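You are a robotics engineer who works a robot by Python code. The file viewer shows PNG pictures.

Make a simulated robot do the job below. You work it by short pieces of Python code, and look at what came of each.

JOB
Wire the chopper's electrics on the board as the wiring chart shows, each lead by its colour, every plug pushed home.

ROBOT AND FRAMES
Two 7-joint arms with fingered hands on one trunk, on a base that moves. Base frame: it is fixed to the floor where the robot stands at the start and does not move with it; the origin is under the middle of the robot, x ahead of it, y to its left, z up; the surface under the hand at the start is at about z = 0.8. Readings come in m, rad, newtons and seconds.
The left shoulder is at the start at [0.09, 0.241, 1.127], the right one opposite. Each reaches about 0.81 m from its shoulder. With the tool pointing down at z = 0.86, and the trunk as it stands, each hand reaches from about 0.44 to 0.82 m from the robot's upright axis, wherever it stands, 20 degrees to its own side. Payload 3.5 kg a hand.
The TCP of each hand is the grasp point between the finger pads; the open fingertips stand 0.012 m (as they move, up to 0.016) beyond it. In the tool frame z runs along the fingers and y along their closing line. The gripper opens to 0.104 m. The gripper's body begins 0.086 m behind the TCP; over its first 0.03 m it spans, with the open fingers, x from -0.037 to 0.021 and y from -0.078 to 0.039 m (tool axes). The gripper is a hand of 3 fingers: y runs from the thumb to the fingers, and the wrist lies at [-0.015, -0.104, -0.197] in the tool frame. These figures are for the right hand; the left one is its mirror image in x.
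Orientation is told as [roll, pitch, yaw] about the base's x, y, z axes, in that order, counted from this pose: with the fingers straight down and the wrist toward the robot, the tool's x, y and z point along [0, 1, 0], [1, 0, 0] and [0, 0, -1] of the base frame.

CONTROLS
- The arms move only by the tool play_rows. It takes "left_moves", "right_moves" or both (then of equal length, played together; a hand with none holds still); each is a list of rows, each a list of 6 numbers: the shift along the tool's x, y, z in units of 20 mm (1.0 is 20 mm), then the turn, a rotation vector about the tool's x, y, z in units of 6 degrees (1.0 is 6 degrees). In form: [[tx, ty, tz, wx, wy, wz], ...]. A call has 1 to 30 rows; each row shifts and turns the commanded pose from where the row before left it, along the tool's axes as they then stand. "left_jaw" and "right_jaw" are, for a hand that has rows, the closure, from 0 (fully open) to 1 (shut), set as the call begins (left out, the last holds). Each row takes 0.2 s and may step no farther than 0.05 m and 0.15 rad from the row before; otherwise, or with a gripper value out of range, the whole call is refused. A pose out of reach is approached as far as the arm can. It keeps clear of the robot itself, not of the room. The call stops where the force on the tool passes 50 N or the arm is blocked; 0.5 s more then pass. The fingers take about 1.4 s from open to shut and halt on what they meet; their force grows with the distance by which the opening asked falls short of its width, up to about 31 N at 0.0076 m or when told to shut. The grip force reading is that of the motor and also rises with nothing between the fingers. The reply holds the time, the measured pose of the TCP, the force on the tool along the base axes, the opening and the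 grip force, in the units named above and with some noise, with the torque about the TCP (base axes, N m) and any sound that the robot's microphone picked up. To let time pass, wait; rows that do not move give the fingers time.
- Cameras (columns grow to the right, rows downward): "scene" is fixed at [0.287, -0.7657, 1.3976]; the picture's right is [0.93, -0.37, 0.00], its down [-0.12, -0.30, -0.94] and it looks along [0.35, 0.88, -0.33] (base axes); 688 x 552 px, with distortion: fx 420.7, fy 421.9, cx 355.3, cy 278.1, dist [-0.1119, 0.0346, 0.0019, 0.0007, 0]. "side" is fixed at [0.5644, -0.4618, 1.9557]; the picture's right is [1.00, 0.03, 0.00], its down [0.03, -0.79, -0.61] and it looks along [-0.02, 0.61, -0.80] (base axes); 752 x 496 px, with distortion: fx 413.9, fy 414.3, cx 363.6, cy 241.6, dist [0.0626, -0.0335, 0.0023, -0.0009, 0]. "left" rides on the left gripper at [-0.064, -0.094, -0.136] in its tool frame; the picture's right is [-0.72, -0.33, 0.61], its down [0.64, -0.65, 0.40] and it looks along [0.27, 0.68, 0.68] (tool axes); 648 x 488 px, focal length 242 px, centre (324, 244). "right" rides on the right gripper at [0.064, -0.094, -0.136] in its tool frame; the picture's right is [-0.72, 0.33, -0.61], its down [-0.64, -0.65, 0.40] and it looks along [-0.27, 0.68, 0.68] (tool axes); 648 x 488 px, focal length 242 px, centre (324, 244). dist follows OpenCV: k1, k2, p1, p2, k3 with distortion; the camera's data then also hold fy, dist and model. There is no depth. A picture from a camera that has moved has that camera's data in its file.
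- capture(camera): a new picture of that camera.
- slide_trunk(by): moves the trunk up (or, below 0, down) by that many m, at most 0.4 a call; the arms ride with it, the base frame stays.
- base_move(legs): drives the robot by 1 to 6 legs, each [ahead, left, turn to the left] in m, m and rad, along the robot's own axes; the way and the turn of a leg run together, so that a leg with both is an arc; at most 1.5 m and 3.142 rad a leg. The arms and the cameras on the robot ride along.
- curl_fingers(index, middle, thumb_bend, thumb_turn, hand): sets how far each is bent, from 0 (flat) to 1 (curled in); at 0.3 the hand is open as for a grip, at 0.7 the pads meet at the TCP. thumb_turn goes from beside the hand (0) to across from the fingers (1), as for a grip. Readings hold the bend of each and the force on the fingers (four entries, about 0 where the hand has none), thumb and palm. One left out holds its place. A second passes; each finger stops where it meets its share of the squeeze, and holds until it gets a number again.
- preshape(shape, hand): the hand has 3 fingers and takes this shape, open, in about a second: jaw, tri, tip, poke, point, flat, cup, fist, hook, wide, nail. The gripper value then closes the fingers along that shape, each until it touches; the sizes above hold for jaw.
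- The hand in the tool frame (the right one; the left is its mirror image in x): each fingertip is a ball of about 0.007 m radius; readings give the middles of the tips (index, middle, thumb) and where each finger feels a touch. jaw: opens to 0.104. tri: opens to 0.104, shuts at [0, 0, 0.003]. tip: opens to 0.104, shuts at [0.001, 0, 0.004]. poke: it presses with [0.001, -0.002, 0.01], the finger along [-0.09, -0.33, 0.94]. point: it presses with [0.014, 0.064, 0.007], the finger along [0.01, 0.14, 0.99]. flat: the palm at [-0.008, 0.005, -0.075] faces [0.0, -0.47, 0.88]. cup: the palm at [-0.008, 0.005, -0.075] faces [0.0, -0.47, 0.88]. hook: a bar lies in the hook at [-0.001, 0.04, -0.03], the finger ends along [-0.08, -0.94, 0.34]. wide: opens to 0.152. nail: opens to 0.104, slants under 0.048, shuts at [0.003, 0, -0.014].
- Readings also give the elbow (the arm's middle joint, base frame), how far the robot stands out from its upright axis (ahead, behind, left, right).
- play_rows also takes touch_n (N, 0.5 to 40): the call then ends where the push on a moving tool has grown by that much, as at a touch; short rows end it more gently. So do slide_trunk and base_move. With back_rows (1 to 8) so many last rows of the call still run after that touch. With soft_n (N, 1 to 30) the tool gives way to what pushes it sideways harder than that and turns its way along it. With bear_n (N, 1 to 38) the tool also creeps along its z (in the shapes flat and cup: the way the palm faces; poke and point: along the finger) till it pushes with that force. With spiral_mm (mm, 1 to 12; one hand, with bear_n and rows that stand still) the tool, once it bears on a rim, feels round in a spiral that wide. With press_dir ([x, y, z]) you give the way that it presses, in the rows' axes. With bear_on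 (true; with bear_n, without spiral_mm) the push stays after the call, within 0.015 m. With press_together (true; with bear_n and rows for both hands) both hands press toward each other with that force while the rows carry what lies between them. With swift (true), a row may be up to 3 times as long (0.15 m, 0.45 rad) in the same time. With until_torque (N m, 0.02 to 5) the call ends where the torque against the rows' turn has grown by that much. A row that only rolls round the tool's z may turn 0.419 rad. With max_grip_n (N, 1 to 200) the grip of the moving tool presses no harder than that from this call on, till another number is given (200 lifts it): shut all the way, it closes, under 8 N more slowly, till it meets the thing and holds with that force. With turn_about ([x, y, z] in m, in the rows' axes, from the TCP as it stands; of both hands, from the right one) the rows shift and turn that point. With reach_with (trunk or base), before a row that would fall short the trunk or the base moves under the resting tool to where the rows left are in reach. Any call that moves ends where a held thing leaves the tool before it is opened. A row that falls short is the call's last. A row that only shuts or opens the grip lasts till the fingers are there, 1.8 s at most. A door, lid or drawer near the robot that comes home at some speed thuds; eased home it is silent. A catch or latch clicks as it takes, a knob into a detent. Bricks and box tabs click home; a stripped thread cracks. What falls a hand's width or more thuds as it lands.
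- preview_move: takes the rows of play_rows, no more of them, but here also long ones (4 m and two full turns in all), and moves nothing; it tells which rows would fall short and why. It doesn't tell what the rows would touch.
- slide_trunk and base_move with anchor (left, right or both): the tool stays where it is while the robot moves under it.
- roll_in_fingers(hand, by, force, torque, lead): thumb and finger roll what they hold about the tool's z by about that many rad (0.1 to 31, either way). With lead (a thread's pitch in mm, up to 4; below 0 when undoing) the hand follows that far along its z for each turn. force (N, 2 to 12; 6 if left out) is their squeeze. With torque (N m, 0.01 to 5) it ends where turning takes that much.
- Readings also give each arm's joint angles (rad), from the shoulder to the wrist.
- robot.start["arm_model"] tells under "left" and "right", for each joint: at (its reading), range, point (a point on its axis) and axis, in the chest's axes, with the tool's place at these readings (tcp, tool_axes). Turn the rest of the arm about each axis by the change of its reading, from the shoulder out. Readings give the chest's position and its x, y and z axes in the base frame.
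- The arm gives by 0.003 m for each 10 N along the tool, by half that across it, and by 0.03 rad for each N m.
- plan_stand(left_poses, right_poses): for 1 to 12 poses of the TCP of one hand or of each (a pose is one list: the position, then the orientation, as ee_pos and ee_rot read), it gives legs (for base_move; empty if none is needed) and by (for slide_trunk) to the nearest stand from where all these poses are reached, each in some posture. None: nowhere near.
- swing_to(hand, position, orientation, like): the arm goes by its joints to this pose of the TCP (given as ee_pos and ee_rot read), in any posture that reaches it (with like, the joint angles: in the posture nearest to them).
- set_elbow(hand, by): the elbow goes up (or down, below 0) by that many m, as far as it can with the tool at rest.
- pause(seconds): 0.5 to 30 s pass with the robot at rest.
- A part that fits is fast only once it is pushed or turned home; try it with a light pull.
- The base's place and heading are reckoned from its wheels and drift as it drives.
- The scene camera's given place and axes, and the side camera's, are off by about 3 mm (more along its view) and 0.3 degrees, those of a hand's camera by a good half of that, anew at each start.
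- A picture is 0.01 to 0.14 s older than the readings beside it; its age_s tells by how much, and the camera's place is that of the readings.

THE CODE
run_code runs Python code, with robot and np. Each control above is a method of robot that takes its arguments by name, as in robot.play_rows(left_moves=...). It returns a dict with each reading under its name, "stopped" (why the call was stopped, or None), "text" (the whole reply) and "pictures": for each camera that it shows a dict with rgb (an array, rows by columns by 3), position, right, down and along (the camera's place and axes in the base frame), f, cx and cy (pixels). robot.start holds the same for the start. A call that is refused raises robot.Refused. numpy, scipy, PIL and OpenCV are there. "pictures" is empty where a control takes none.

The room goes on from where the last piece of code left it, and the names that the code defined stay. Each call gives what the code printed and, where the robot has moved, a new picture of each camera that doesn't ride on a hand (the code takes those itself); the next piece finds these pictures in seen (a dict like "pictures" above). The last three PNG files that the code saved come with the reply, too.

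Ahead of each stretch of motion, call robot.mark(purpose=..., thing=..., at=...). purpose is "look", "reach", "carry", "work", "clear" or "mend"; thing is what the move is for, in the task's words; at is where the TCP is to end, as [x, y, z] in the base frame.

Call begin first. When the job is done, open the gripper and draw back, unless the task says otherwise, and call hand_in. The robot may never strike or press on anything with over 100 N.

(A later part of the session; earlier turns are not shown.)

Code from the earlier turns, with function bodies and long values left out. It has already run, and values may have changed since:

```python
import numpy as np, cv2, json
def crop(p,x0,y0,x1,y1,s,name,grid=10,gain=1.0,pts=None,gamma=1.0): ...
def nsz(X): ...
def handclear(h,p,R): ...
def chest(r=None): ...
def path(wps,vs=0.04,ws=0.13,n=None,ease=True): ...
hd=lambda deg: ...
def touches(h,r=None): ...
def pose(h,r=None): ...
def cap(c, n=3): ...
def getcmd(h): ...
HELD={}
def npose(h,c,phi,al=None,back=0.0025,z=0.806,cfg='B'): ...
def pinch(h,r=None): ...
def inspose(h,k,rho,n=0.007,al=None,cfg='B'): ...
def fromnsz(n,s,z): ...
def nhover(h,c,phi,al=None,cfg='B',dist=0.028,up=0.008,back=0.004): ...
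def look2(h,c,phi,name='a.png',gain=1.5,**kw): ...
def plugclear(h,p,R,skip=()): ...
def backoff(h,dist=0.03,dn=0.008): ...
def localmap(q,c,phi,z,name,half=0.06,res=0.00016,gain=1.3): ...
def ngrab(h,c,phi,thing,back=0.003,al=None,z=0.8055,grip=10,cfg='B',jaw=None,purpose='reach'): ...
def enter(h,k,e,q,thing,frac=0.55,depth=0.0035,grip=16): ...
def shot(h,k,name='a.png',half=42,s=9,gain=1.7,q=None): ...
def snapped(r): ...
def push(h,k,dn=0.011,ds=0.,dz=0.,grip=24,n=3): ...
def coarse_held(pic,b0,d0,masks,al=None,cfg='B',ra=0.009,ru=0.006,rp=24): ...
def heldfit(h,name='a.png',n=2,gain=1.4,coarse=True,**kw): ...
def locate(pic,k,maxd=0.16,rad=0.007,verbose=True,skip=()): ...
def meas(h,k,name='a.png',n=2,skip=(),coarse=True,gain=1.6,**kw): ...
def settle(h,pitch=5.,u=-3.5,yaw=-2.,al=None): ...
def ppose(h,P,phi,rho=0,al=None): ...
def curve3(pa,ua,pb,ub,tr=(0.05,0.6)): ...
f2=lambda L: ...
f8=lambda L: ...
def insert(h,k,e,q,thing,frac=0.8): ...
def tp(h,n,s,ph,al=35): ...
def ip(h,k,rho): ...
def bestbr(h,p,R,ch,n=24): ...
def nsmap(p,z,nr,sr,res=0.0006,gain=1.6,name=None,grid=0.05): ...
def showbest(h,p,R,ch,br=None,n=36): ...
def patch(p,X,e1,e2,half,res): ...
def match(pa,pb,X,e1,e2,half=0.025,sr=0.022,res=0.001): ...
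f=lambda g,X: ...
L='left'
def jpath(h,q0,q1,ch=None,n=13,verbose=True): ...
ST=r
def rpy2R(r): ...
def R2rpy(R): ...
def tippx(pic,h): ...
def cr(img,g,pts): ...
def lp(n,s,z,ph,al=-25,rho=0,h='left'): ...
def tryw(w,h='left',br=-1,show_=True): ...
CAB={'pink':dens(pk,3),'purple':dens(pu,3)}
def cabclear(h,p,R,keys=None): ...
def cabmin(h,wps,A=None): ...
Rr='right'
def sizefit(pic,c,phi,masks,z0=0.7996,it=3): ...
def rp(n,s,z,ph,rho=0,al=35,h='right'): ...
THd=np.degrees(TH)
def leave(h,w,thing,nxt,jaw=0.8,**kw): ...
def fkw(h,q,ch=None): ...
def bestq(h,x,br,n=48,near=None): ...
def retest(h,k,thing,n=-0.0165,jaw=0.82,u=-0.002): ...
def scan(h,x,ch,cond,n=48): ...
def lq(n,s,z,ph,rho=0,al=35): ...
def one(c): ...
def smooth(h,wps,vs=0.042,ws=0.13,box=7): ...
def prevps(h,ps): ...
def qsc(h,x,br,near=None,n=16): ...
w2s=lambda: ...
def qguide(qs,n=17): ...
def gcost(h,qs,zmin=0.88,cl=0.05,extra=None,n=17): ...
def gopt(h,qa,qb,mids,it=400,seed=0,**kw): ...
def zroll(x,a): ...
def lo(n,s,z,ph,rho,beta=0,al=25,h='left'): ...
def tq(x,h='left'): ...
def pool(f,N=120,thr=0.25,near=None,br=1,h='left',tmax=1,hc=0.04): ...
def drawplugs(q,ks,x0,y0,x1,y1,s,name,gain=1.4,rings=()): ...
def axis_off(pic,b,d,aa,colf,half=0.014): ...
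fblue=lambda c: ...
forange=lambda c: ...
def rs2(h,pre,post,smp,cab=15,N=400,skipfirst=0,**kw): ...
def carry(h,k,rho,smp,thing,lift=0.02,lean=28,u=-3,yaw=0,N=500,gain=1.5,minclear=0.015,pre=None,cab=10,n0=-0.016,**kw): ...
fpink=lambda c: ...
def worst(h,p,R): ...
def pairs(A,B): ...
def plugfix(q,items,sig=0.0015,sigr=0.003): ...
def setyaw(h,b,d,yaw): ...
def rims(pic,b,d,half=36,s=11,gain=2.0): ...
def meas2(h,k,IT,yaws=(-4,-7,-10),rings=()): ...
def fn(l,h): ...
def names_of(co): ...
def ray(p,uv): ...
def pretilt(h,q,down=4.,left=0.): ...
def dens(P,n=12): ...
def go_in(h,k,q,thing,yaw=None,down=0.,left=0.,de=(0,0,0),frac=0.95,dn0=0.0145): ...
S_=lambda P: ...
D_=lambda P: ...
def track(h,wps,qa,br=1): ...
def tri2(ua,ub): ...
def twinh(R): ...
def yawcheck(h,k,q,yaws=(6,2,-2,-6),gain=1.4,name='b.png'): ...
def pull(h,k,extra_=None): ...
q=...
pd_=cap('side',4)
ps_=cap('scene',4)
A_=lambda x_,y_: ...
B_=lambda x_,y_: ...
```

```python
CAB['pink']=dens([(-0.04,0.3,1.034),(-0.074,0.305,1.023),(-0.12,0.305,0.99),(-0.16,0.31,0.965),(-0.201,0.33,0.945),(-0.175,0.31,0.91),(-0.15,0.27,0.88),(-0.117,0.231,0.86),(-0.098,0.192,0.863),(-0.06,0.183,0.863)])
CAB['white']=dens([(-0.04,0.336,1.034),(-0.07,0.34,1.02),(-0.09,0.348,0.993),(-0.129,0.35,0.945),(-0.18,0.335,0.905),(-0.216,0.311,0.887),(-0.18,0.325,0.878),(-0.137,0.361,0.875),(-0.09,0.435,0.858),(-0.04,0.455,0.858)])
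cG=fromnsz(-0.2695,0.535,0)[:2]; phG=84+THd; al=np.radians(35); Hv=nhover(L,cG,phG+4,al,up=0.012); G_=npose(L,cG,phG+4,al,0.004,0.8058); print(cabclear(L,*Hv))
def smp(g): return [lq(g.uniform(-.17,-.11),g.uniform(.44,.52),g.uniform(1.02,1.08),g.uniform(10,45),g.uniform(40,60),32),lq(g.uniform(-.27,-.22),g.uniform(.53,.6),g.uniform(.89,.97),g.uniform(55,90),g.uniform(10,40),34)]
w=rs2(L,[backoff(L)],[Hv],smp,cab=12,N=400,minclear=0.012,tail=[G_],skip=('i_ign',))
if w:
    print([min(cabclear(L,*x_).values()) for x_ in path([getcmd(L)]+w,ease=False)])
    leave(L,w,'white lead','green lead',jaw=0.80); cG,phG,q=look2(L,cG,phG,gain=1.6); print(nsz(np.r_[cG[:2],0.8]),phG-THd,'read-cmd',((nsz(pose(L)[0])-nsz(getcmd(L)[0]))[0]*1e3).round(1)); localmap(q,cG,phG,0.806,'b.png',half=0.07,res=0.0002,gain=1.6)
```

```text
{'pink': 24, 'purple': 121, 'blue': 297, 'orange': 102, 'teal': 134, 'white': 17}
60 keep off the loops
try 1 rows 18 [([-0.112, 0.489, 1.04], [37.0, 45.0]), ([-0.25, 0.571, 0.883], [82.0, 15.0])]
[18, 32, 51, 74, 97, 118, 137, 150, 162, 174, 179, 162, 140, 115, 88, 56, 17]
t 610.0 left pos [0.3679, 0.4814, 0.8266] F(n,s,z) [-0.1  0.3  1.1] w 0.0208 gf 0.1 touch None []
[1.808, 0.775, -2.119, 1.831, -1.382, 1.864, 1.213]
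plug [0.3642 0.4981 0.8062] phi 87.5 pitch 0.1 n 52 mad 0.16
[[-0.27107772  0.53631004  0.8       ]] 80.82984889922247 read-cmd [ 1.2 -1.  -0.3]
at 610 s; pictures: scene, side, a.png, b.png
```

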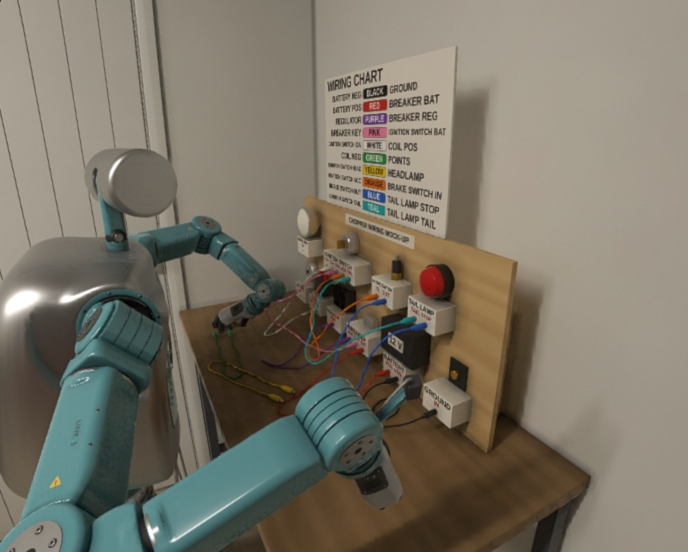

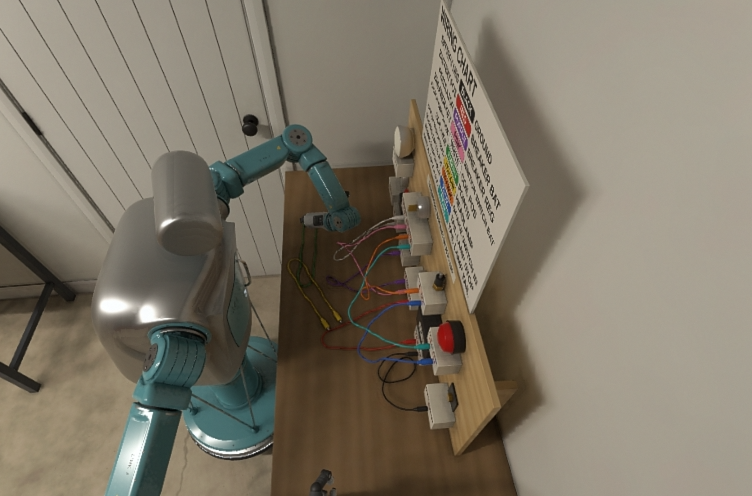

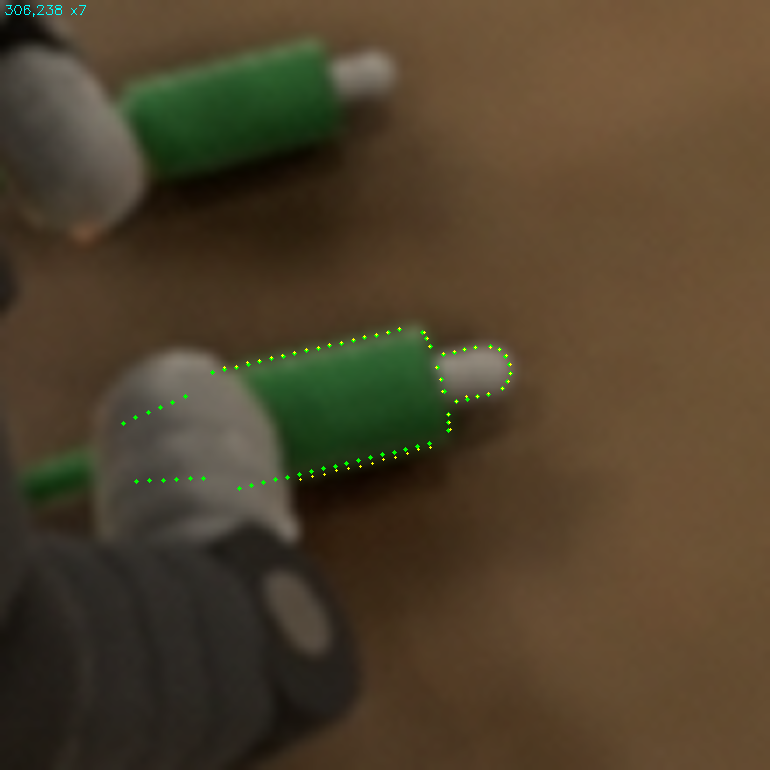

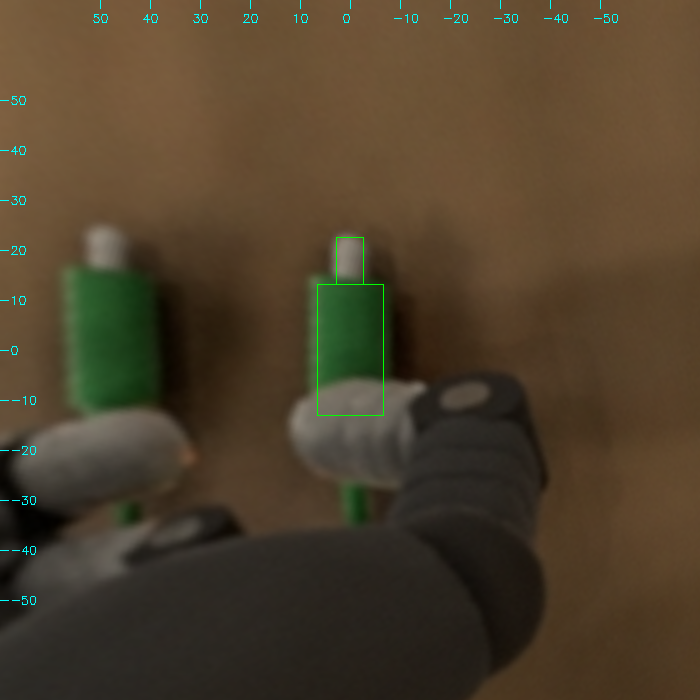

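```python
r=ngrab(L,np.r_[cG[:2],0]-0.005*hd(phG),phG+3,'green lead',back=0.0,z=0.8058,al=np.radians(36))
b,d=HELD[L]; HELD[L]=(b+0.005*d,d); b,d=heldfit(L,gain=1.6,name='c.png'); lev=(b-pinch(L))@d; m_=None
if touches(L) is not None and 0.021<lev<0.029:
    def smp(g): return [lq(g.uniform(-.23,-.19),g.uniform(.55,.6),g.uniform(.85,.88),g.uniform(40,65),g.uniform(5,25),35),lq(g.uniform(-.13,-.10),g.uniform(.51,.55),g.uniform(.855,.87),g.uniform(0,20),g.uniform(25,36),34)]
    m_=carry(L,'c_neg',33,smp,'green lead',lean=33,cab=12,n0=-0.02,u=-2,yaw=-1,gain=1.6,minclear=0.012)
    if m_: e,q,o=m_; yawcheck(L,'c_neg',q,gain=1.8); print('read-cmd',((nsz(pose(L)[0])-nsz(getcmd(L)[0]))[0]*1e3).round(1))
```

```text
t 611.4 left pos [0.363, 0.4982, 0.7955] F(n,s,z) [0.1 0.5 6.3] w 0.021 gf 0.0 touch [[3.1, 20.8, -7.9], None, [1.6, -20.0, -8.2]] []
   ff [3.8, 0.1, 0.1, 0.0, 2.6, 0.0] pinch z 0.8074
t 612.7 left pos [0.3631, 0.4982, 0.7933] F(n,s,z) [ 0.5 -1.   4. ] w 0.0097 gf 10.3 touch [[-4.2, 7.0, -11.5], None, [-1.5, -8.0, -14.6]] []
   ff [8.8, 0.0, 0.1, 0.0, 8.0, 0.0] tips [[-4.2, 10.3, -14.3], [-3.2, -13.2, -16.4]]
ball [-23.6   0.5  -0.4] yaw 5.1 (prior -2.5) pitch 1.1 lever 24.7 u -0.9 dy -0.2 n 47 mad 0.21 
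at home: hc 10.6 pc 9.4 {'pink': 133, 'purple': 129, 'blue': 380, 'orange': 174, 'teal': 211, 'white': 22} start {'pink': 22, 'purple': 118, 'blue': 308, 'orange': 113, 'teal': 145, 'white': 20} post {'pink': 129, 'purple': 129, 'blue': 391, 'orange': 193, 'teal': 229, 'white': 24}
60 keep off the loops
try 1 rows 15 [([-0.188, 0.56, 0.859], [57.0, 15.0]), ([-0.103, 0.506, 0.851], [15.0, 30.0])]
clear 36 12 cables 13
t 616.2 left pos [0.6028, 0.4782, 0.8479] F(n,s,z) [ 0.3  0.3 -0.2] w 0.0069 gf 4.5 touch [[-2.2, 5.1, -11.2], None, [-1.7, -6.4, -13.3]] []
[1.967, 1.014, -2.124, 1.798, -2.04, 0.993, -0.239]
holes {'points': [0.2, -0.2], 'c_neg': [-0.0, 0.0]} true-cmd [ 0.5  0.8 -0.7]
ball [-23.5   1.2   2.1] yaw 3.9 (prior -1.1) pitch 3.4 lever 25.9 u -4.4 dy 0.5 n 51 mad 0.33 
ball-hole [-17.4   2.9  -2.9] axis s,z deg [5.8 0.2]
6 [-17.    2.9  -4.7] [ 5.8 -3.6]
2 [-17.8   2.8  -1.3] [5.7 3.6]
-2 [-18.5   2.7   1.8] [ 5.6 10.7]
-6 [-19.3   2.6   5. ] [ 5.4 17.8]
read-cmd [ 2.7  0.3 -0.2]
at 616 s; pictures: scene, side, c.png, a.png, b.png
```

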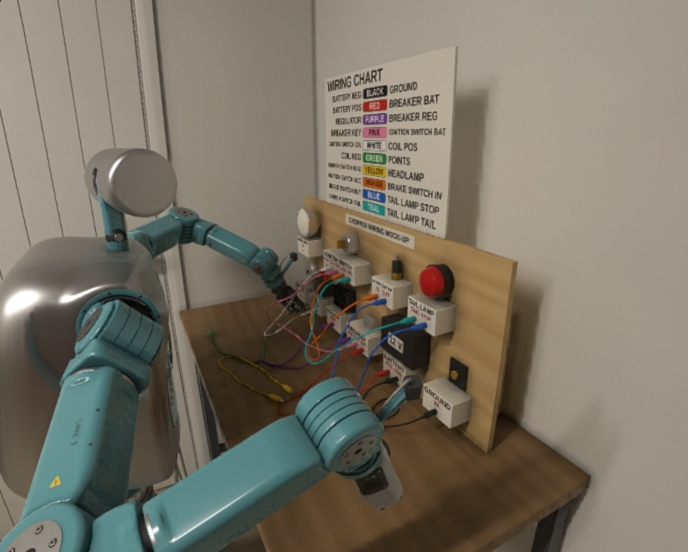

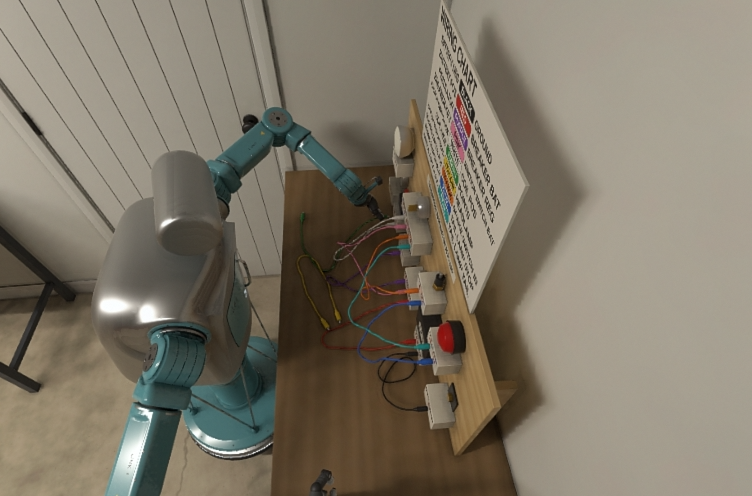

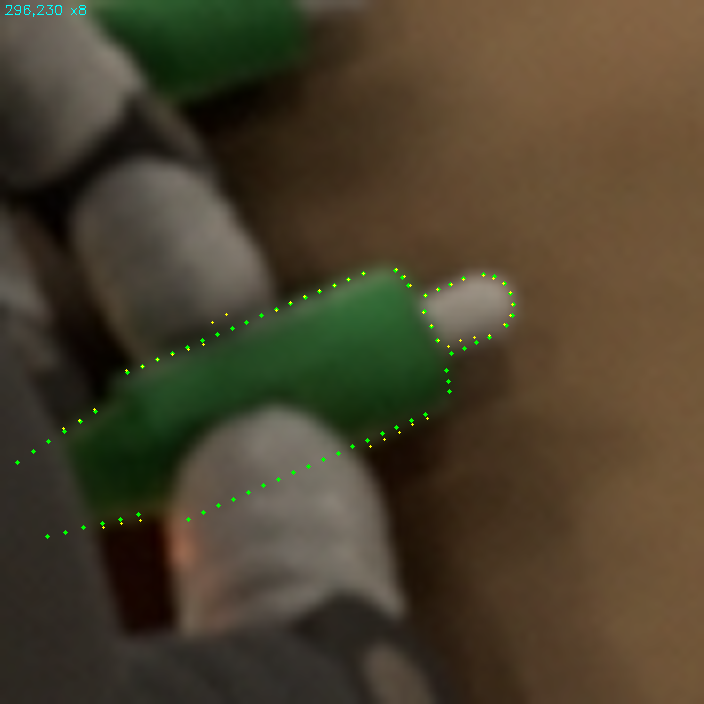

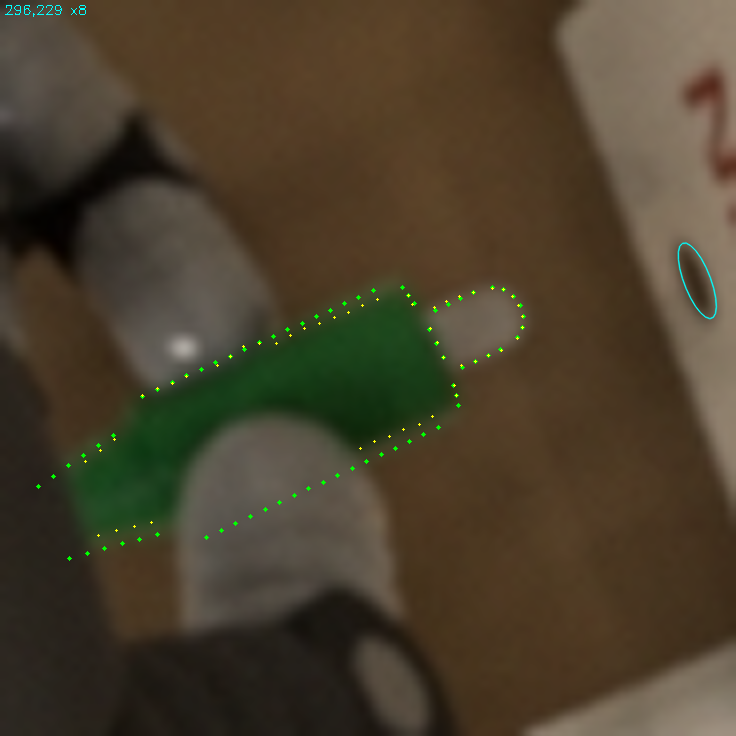

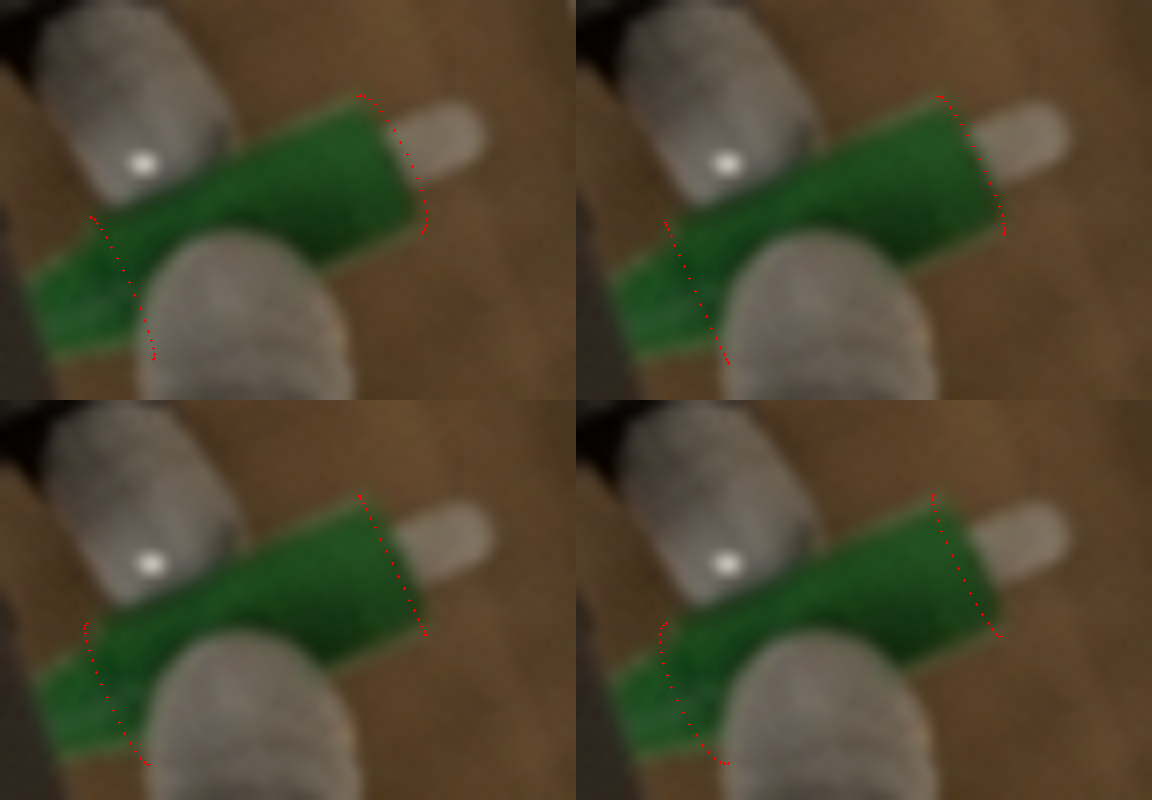

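```python
ok=go_in(L,'c_neg',q,'green lead',yaw=1.8,down=2.5,left=2.0)
```

```text
e [-17.8   2.8  -1.2] [5.7 4. ]
clear 3.5 12.8 every row is in reach
t 617.8 left pos [0.6209, 0.4796, 0.8512] F(n,s,z) [-5.   1.2  0.6] w 0.0077 gf 11.3 touch [[-2.9, 5.7, -11.1], None, [-2.6, -6.3, -14.1]] []
   ff [6.8, 0.1, 0.0, 0.0, 7.0, 0.0]
{'h': 'left', 'k': 'c_neg', 'cmd': array([-22.3,   0.6,   6.1]), 'meas': array([-22. ,   2.3,   7. ]), 'F': array([-5. ,  1.2,  0.6])}
t 619.1 left pos [0.6282, 0.4789, 0.8499] F(n,s,z) [-15.   -1.5  -0.1] w 0.0063 gf 30.1 touch [[-2.4, 4.8, -8.2], None, [-3.9, -7.2, -10.1]] ['heard: snap']
{'h': 'left', 'k': 'c_neg', 'cmd': array([-10.6,   1. ,   5.4]), 'meas': array([-15.3,   1.7,   4. ]), 'F': array([-15. ,  -1.5,  -0.1])}
t 620.0 left pos [0.6235, 0.4809, 0.8495] F(n,s,z) [-3.   2.9 -5.2] w 0.006 gf 15.2 touch [[-13.0, 5.1, -7.1], None, [-8.0, -6.5, -10.4]] []
{'h': 'left', 'k': 'c_neg', 'cmd': array([-14.3,   1.5,   6.5]), 'meas': array([-14.9,   2.1,   4.3]), 'F': array([-3. ,  2.9, -5.2])}
t 621.1 left pos [0.6244, 0.478, 0.8539] F(n,s,z) [ 6.5  2.1 -3.3] w 0.0059 gf 13.9 touch [[-4.7, 6.1, -8.5], None, [-4.0, -6.3, -12.3]] []
{'h': 'left', 'k': 'c_neg', 'cmd': array([-21.1,   0.1,   6. ]), 'meas': array([-16.8,  -0.2,   6.5]), 'F': array([ 6.5,  2.1, -3.3])}
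held True
at 621 s; pictures: scene, side, a.png
```

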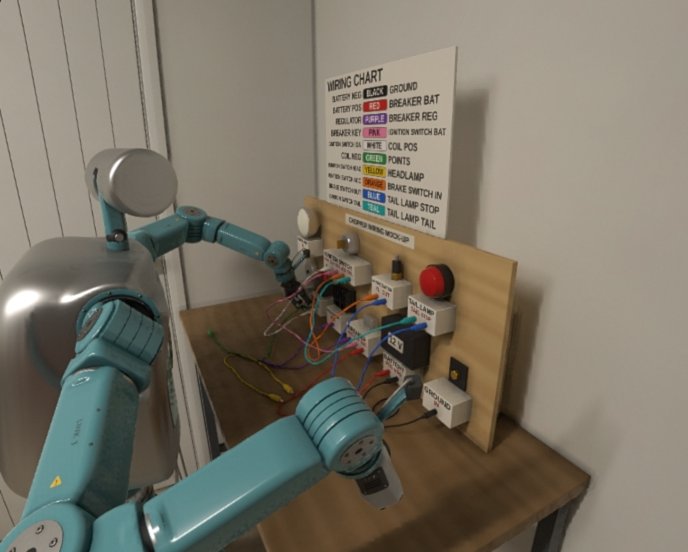

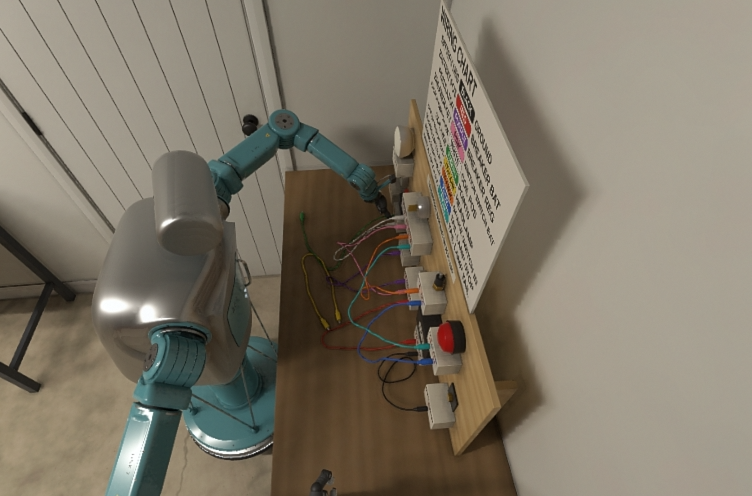

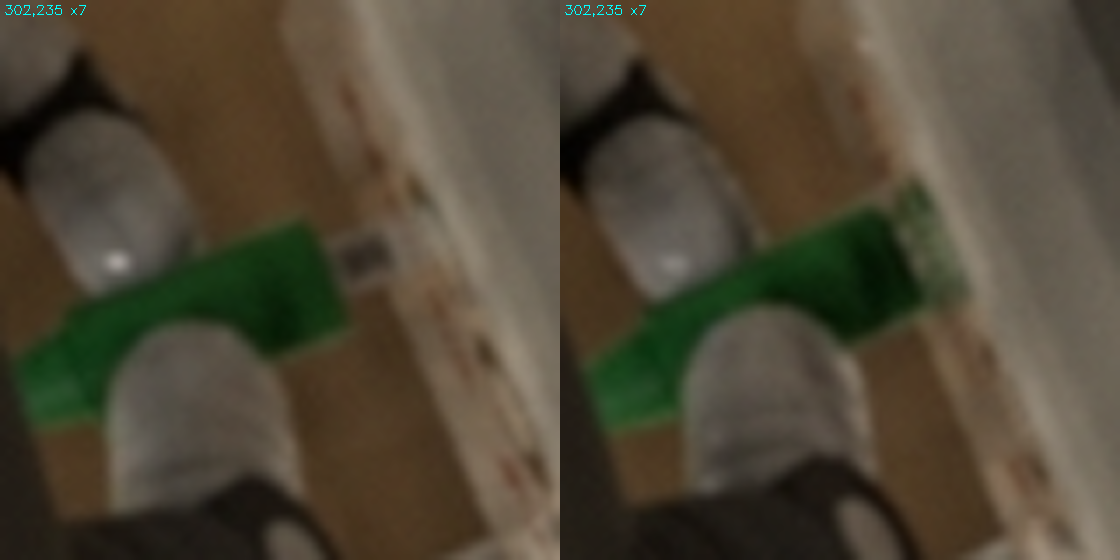

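```python
pd_=cap('side',8); ps_=cap('scene',8); nsmap(pd_,0.803,(-0.40,-0.1),(0.08,0.62),res=0.00048,name='a.png',grid=0.02,gain=2.2)
crop(ps_,195,315,305,410,9,'b.png',gain=2.4,grid=10); crop(pd_,290,235,355,300,14,'c.png',gain=2.4,grid=10)
```

```text
at 621 s; pictures: a.png, b.png, c.png
```

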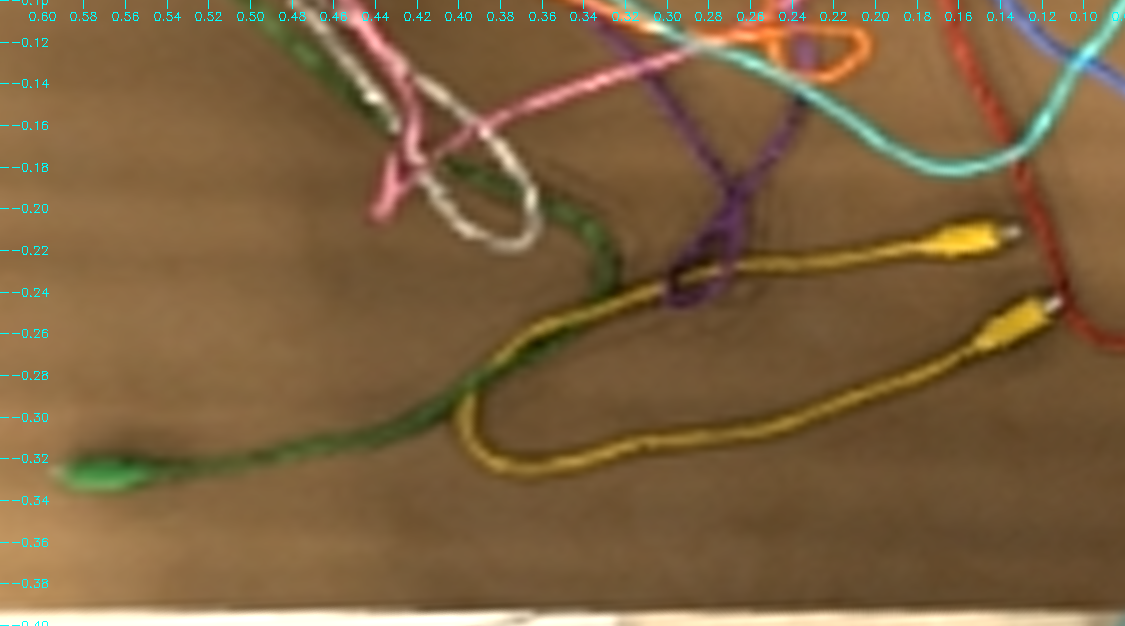

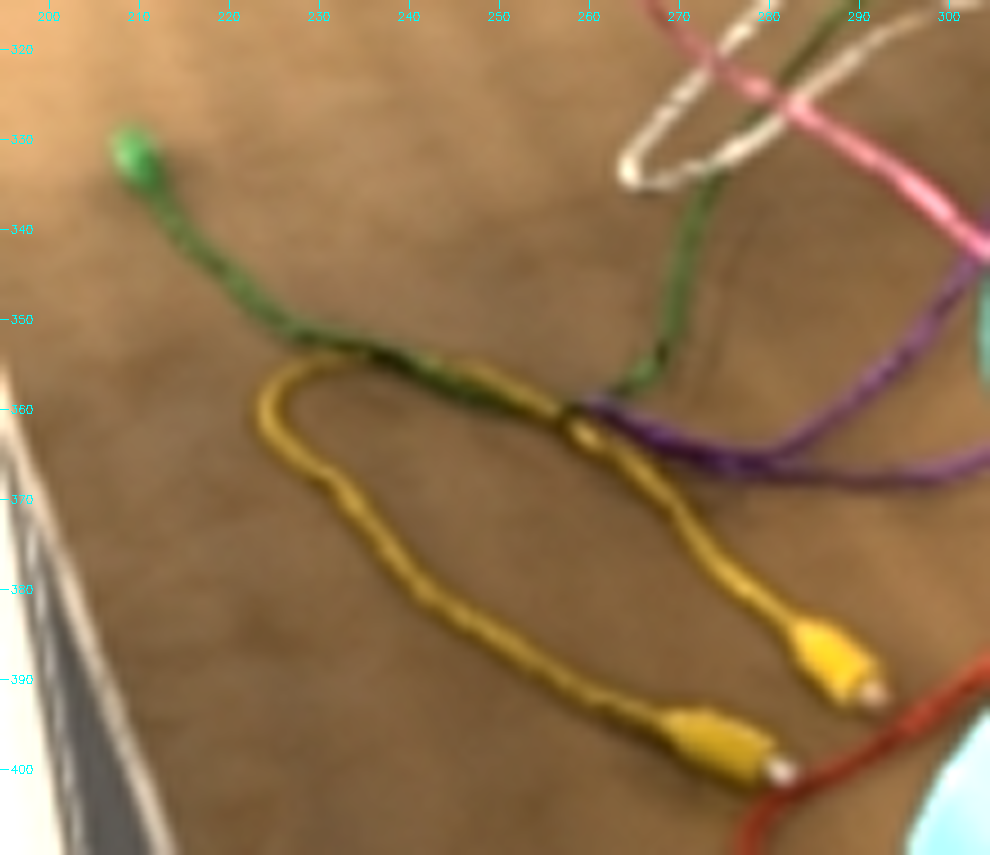

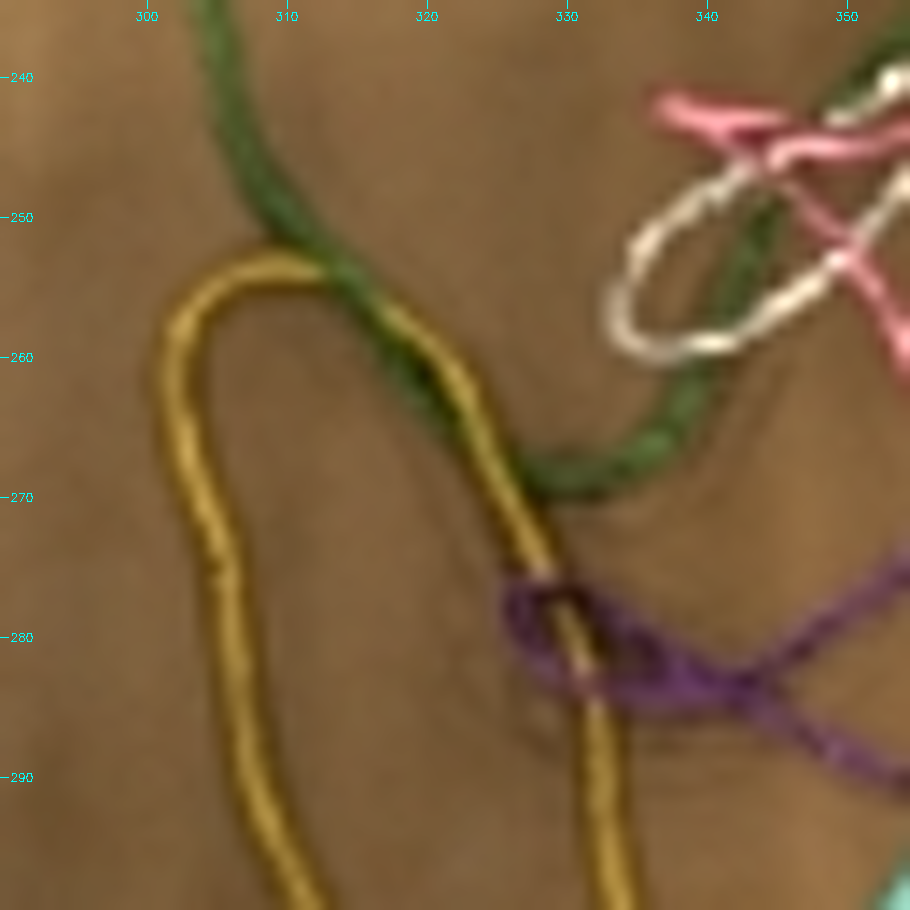

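```python
ch=chest()
for al in(25,35,45):
    print('R headlamp',al,' | '.join('%d: %.2f hc %.0f pc %.0f cab %d'%(rho,qsc(Rr,P_,1,n=16)[0],handclear(Rr,*P_)*1e3,min(99,plugclear(Rr,*P_)*1e3),min(cabclear(Rr,*P_).values())) for rho in(50,66,80,95) for P_ in[inspose(Rr,'headlamp',rho,al=np.radians(al))]))
for k in('headlamp','i_head'):
  for al in(20,30,40):
    print('L',k,al,' | '.join('%d: %.2f/%.2f hc %.0f pc %.0f cab %d'%(rho,qsc(L,P_,1,n=16)[0],qsc(L,P_,-1,n=16)[0],handclear(L,*P_)*1e3,min(99,plugclear(L,*P_)*1e3),min(cabclear(L,*P_).values())) for rho in(35,50,66) for P_ in[inspose(L,k,rho,al=np.radians(al))]))
for nm,(n_,s_,ph) in(('Y2',(-0.254,0.132,-57)),('Y1',(-0.214,0.155,-83))):
    for hh in(L,Rr):
        print(nm,hh,' | '.join('%d: %.2f/%.2f cab %s'%(al,qsc(hh,P_,1)[0],qsc(hh,P_,-1)[0],min(cabclear(hh,*P_).items(),key=lambda t_:t_[1])) for al in(15,25,35) for P_ in[tp(hh,n_,s_,ph,al)[1]]))
for ph in(80,90,100):
    for al in(32,36): h_,P_=tp(L,-0.327,0.572,ph,al); print('G2',ph,al,'%.2f/%.2f'%(qsc(L,P_,1)[0],qsc(L,P_,-1)[0]),min(cabclear(L,*P_).values()))
```

```text
R headlamp 25 50: -1.00 hc -10 pc 99 cab 140 | 66: -1.00 hc 9 pc 99 cab 130 | 80: -1.00 hc 9 pc 99 cab 110 | 95: -1.00 hc 9 pc 72 cab 68
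R headlamp 35 50: -1.00 hc 8 pc 99 cab 145 | 66: -1.00 hc 9 pc 99 cab 136 | 80: -1.00 hc 9 pc 99 cab 124 | 95: -1.00 hc 9 pc 82 cab 86
R headlamp 45 50: -1.00 hc 9 pc 99 cab 150 | 66: -1.00 hc 9 pc 99 cab 142 | 80: -1.00 hc 9 pc 99 cab 132 | 95: -1.00 hc 9 pc 88 cab 91
L headlamp 20 35: 0.41/0.41 hc -9 pc 99 cab 192 | 50: 0.38/0.38 hc -15 pc 99 cab 192 | 66: 0.45/0.45 hc 8 pc 99 cab 184
L headlamp 30 35: 0.49/0.49 hc 3 pc 99 cab 192 | 50: 0.56/0.56 hc -1 pc 99 cab 192 | 66: 0.57/0.57 hc 9 pc 99 cab 184
L headlamp 40 35: 0.52/0.51 hc 8 pc 99 cab 191 | 50: 0.48/0.48 hc 9 pc 99 cab 192 | 66: 0.53/0.53 hc 9 pc 99 cab 184
L i_head 20 35: 0.53/0.42 hc 7 pc 9 cab 22 | 50: 0.60/0.46 hc 7 pc 16 cab 28 | 66: 0.37/0.37 hc 8 pc 22 cab 33
L i_head 30 35: 0.53/0.20 hc 8 pc 9 cab 21 | 50: 0.72/0.26 hc 8 pc 16 cab 27 | 66: 0.61/0.34 hc 9 pc 22 cab 33
L i_head 40 35: 0.54/0.16 hc 8 pc 8 cab 20 | 50: 0.73/0.16 hc 9 pc 16 cab 26 | 66: 0.80/0.15 hc 9 pc 21 cab 32
Y2 left 15: 0.15/0.11 cab ('teal', 58) | 25: 0.05/0.05 cab ('teal', 65) | 35: -0.03/-0.03 cab ('teal', 73)
Y2 right 15: 0.22/0.22 cab ('teal', 5) | 25: 0.08/0.08 cab ('teal', 11) | 35: 0.01/0.01 cab ('pink', 0)
Y1 left 15: 0.28/0.44 cab ('teal', 27) | 25: 0.08/0.39 cab ('orange', 30) | 35: -1.00/0.37 cab ('orange', 33)
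Y1 right 15: 0.18/0.18 cab ('teal', -28) | 25: 0.04/0.04 cab ('orange', -25) | 35: -1.00/-1.00 cab ('orange', -16)
G2 80 32 0.22/0.22 67
G2 80 36 0.23/0.23 59
G2 90 32 0.20/0.20 77
G2 90 36 0.25/0.25 67
G2 100 32 0.18/0.18 94
G2 100 36 0.22/0.22 83
at 621 s; pictures: none, as the robot has not moved
```

```python
CAB['green']=dens([(-0.04,0.493,0.858),(-0.08,0.485,0.845),(-0.13,0.45,0.825),(-0.18,0.39,0.81)])
cG=fromnsz(-0.328,0.570,0)[:2]; phG=90+THd; al=np.radians(36); Hv=nhover(L,cG,phG,al,up=0.012); G_=npose(L,cG,phG,al,0.004,0.8058); print(cabclear(L,*Hv))
def smp(g): return [lq(g.uniform(-.16,-.11),g.uniform(.53,.58),g.uniform(.89,.93),g.uniform(15,40),g.uniform(20,40),34),lq(g.uniform(-.29,-.24),g.uniform(.56,.61),g.uniform(.87,.92),g.uniform(60,85),g.uniform(5,25),35)]
w=rs2(L,[backoff(L)],[Hv],smp,cab=12,N=400,minclear=0.012,tail=[G_],skip=('c_neg',))
if w:
    print([min(cabclear(L,*x_).values()) for x_ in path([getcmd(L)]+w,ease=False)])
    leave(L,w,'green lead','green lead',jaw=0.80); cG,phG,q=look2(L,cG,phG,gain=1.6); print(nsz(np.r_[cG[:2],0.8]),phG-THd,'read-cmd',((nsz(pose(L)[0])-nsz(getcmd(L)[0]))[0]*1e3).round(1))
```

```text
{'pink': 54, 'purple': 166, 'blue': 345, 'orange': 161, 'teal': 190, 'white': 70, 'green': 121}
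60 keep off the loops
try 1 rows 16 [([-0.134, 0.546, 0.88], [28.0, 25.0]), ([-0.283, 0.592, 0.879], [67.0, 8.0])]
[20, 34, 44, 57, 69, 84, 102, 121, 129, 126, 121, 113, 102, 87, 70, 54]
t 626.6 left pos [0.306, 0.5101, 0.8273] F(n,s,z) [ 0.3 -0.7 -0.1] w 0.0203 gf 0.0 touch None []
[1.808, 0.969, -2.155, 2.037, -1.454, 1.866, 1.302]
plug [0.3057 0.5249 0.8062] phi 98.6 pitch 0.0 n 47 mad 0.16
[[-0.3259919   0.56963532  0.8       ]] 91.90579075862937 read-cmd [ 0.4 -0.1 -0.5]
at 627 s; pictures: scene, side, a.png
```

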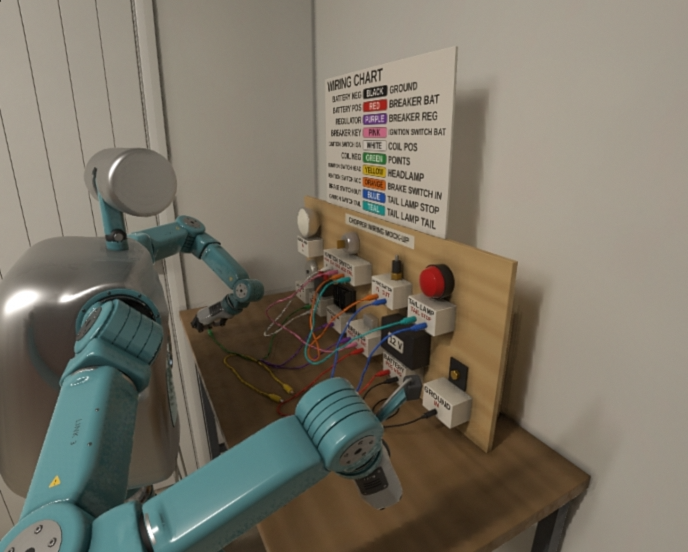

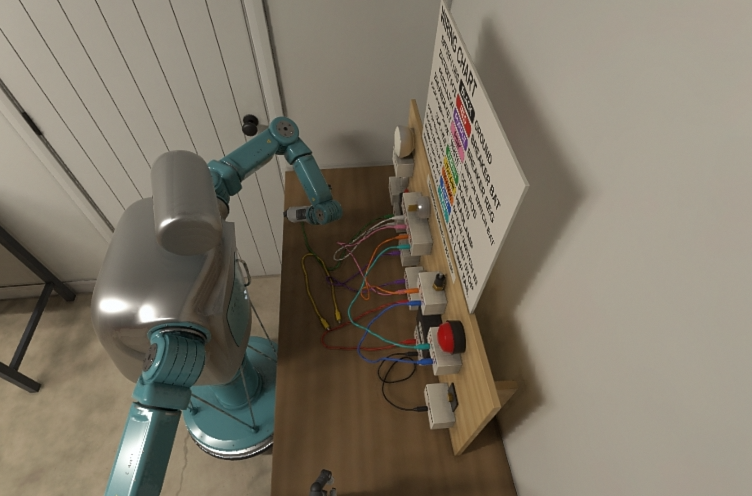

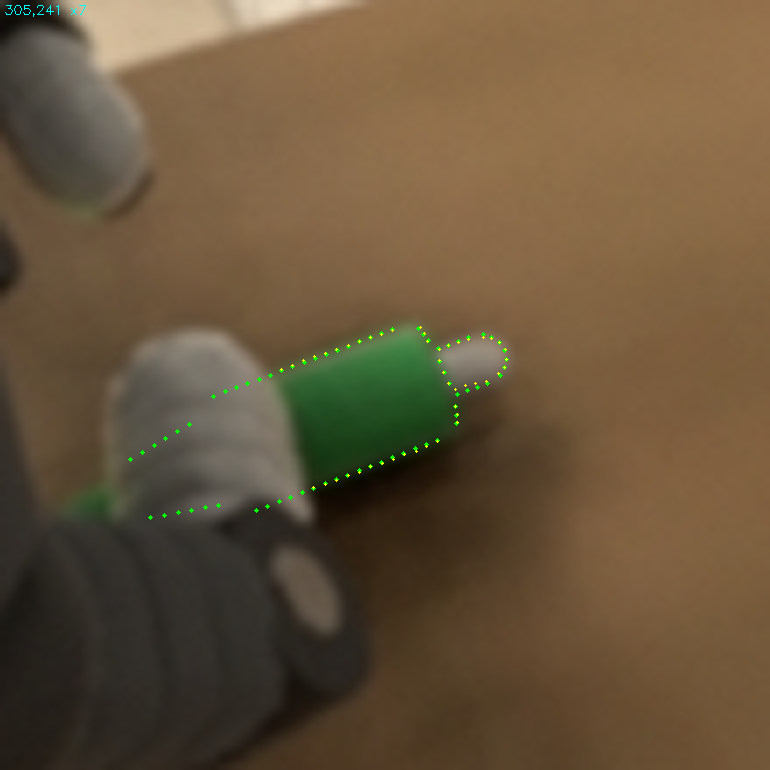

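```python
r=ngrab(L,cG,phG,'green lead',back=0.005,z=0.8058,al=np.radians(38))
b,d=heldfit(L,gain=1.6,name='c.png'); print(ST['left_joint angles'])
for al in(28,31,34): print(al,' | '.join('%d: %.2f hc %.0f'%(rho,qsc(L,P_,1,n=12)[0],handclear(L,*P_)*1e3) for rho in(0,6,12,20,35,48,56) for P_ in[inspose(L,'points',rho,n=0.004,al=np.radians(al))]))
```

```text
t 628.0 left pos [0.3059, 0.5262, 0.7942] F(n,s,z) [0.1 0.7 8.1] w 0.0208 gf 0.0 touch [[2.5, 21.3, -8.4], [12.6, -0.5, -25.3], [1.7, -21.9, -6.6]] []
   ff [4.6, 0.6, 0.0, 0.1, 2.0, 0.0] pinch z 0.8081
t 629.5 left pos [0.3052, 0.5258, 0.7938] F(n,s,z) [-0.5  0.1  3.1] w 0.0111 gf 10.7 touch [[-3.4, 7.4, -11.6], [9.5, -0.2, -26.9], [-1.9, -8.6, -16.0]] []
   ff [7.5, 0.2, 0.0, 0.0, 6.6, 0.1] tips [[-4.3, 10.4, -15.5], [-3.8, -12.9, -16.3]]
ball [-24.3   0.1  -1.3] yaw 3.9 (prior -1.1) pitch 2.1 lever 24.8 u -0.5 dy -0.3 n 50 mad 0.16 
[1.728, 0.953, -2.182, 1.936, -1.52, 1.812, 1.274]
28 0: 0.40 hc 6 | 6: 0.51 hc -1 | 12: 0.51 hc -4 | 20: 0.51 hc -5 | 35: 0.51 hc -5 | 48: 0.55 hc 9 | 56: 0.62 hc 11
31 0: 0.35 hc 11 | 6: 0.46 hc 5 | 12: 0.56 hc 3 | 20: 0.58 hc 2 | 35: 0.55 hc 2 | 48: 0.60 hc 11 | 56: 0.65 hc 11
34 0: 0.30 hc 11 | 6: 0.40 hc 11 | 12: 0.51 hc 10 | 20: 0.59 hc 9 | 35: 0.54 hc 9 | 48: 0.63 hc 11 | 56: 0.69 hc 12
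at 630 s; pictures: scene, side, c.png
```

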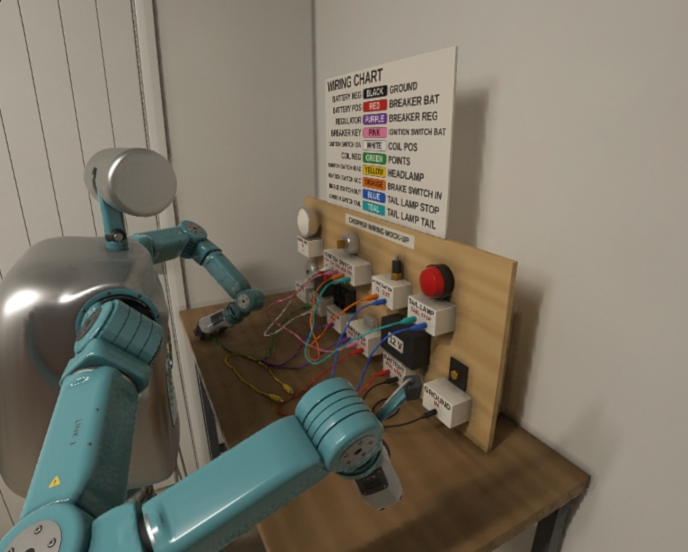

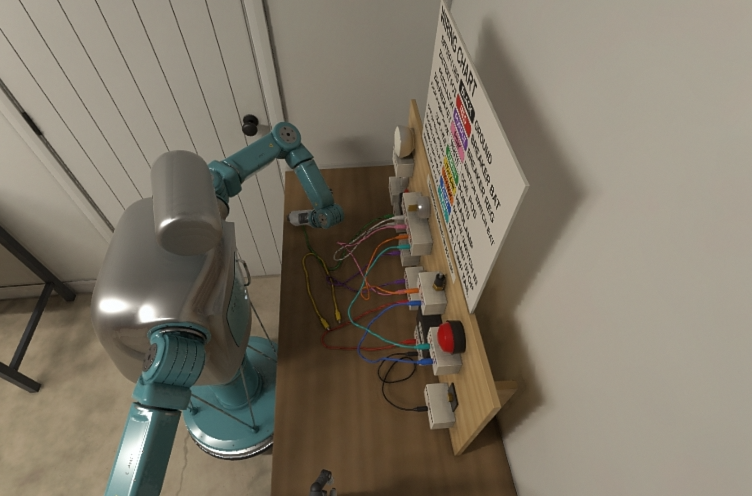

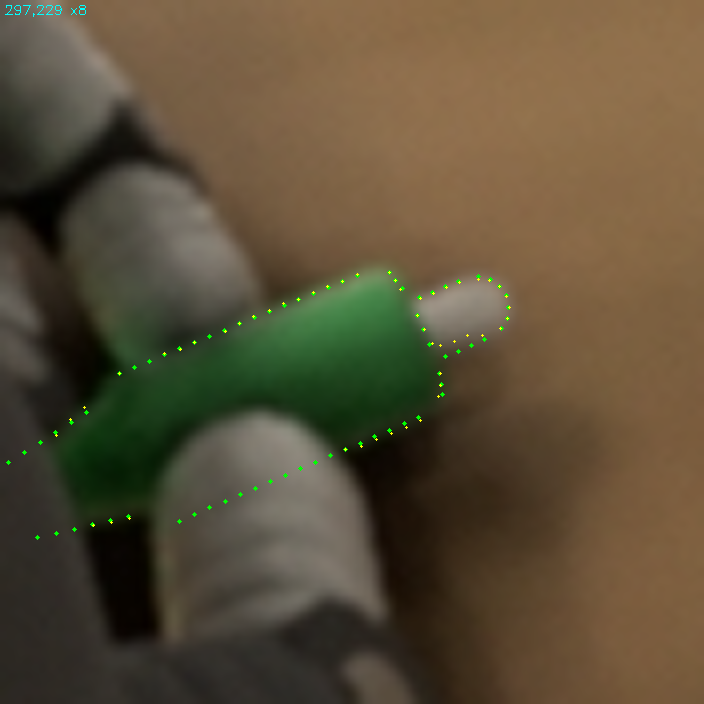

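```python
def smp(g): return [lq(g.uniform(-.27,-.22),g.uniform(.58,.61),g.uniform(.85,.88),g.uniform(50,70),g.uniform(10,30),36),lq(g.uniform(-.14,-.10),g.uniform(.59,.61),g.uniform(.865,.88),g.uniform(5,22),g.uniform(42,54),34)]
m_=carry(L,'points',54,smp,'green lead',lean=33,cab=12,n0=-0.02,u=-3.5,yaw=1,gain=1.6,minclear=0.012)
if m_: e,q,o=m_; yawcheck(L,'points',q,gain=1.8); print('read-cmd',((nsz(pose(L)[0])-nsz(getcmd(L)[0]))[0]*1e3).round(1))
```

```text
at home: hc 9.8 pc 82.3 {'pink': 291, 'purple': 246, 'blue': 538, 'orange': 332, 'teal': 373, 'white': 125, 'green': 89} start {'pink': 61, 'purple': 157, 'blue': 356, 'orange': 169, 'teal': 200, 'white': 70, 'green': 104} post {'pink': 276, 'purple': 245, 'blue': 537, 'orange': 327, 'teal': 367, 'white': 129, 'green': 94}
60 keep off the loops
try 1 rows 18 [([-0.221, 0.592, 0.856], [75.0, 12.0]), ([-0.098, 0.59, 0.868], [16.0, 50.0])]
clear 29 83 cables 61
t 633.7 left pos [0.5908, 0.5795, 0.8507] F(n,s,z) [ 0.6 -1.5 -0.4] w 0.0075 gf 4.3 touch [[-1.8, 4.3, -10.8], None, [-4.2, -7.2, -12.4]] []
[1.909, 1.236, -2.1, 1.435, -1.274, 0.7, -1.11]
holes {'points': [-0.0, -0.0]} true-cmd [-0.2 -0.8 -0.2]
ball [-26.4   1.6  -3. ] yaw 5.8 (prior 0.7) pitch 19.5 lever 25.1 u -5.3 dy 0.3 n 54 mad 0.21 
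ball-hole [-18.3   5.9   1.4] axis s,z deg [18.3  7.1]
6 [-18.3   5.8   1.2] [18.1  6.7]
2 [-19.    6.8   4. ] [20.2 13.1]
-2 [-19.8   7.7   6.9] [22.  19.3]
-6 [-20.7   8.7   9.9] [23.5 25.2]
read-cmd [ 1.9 -0.9 -0. ]
at 634 s; pictures: scene, side, a.png, b.png
```

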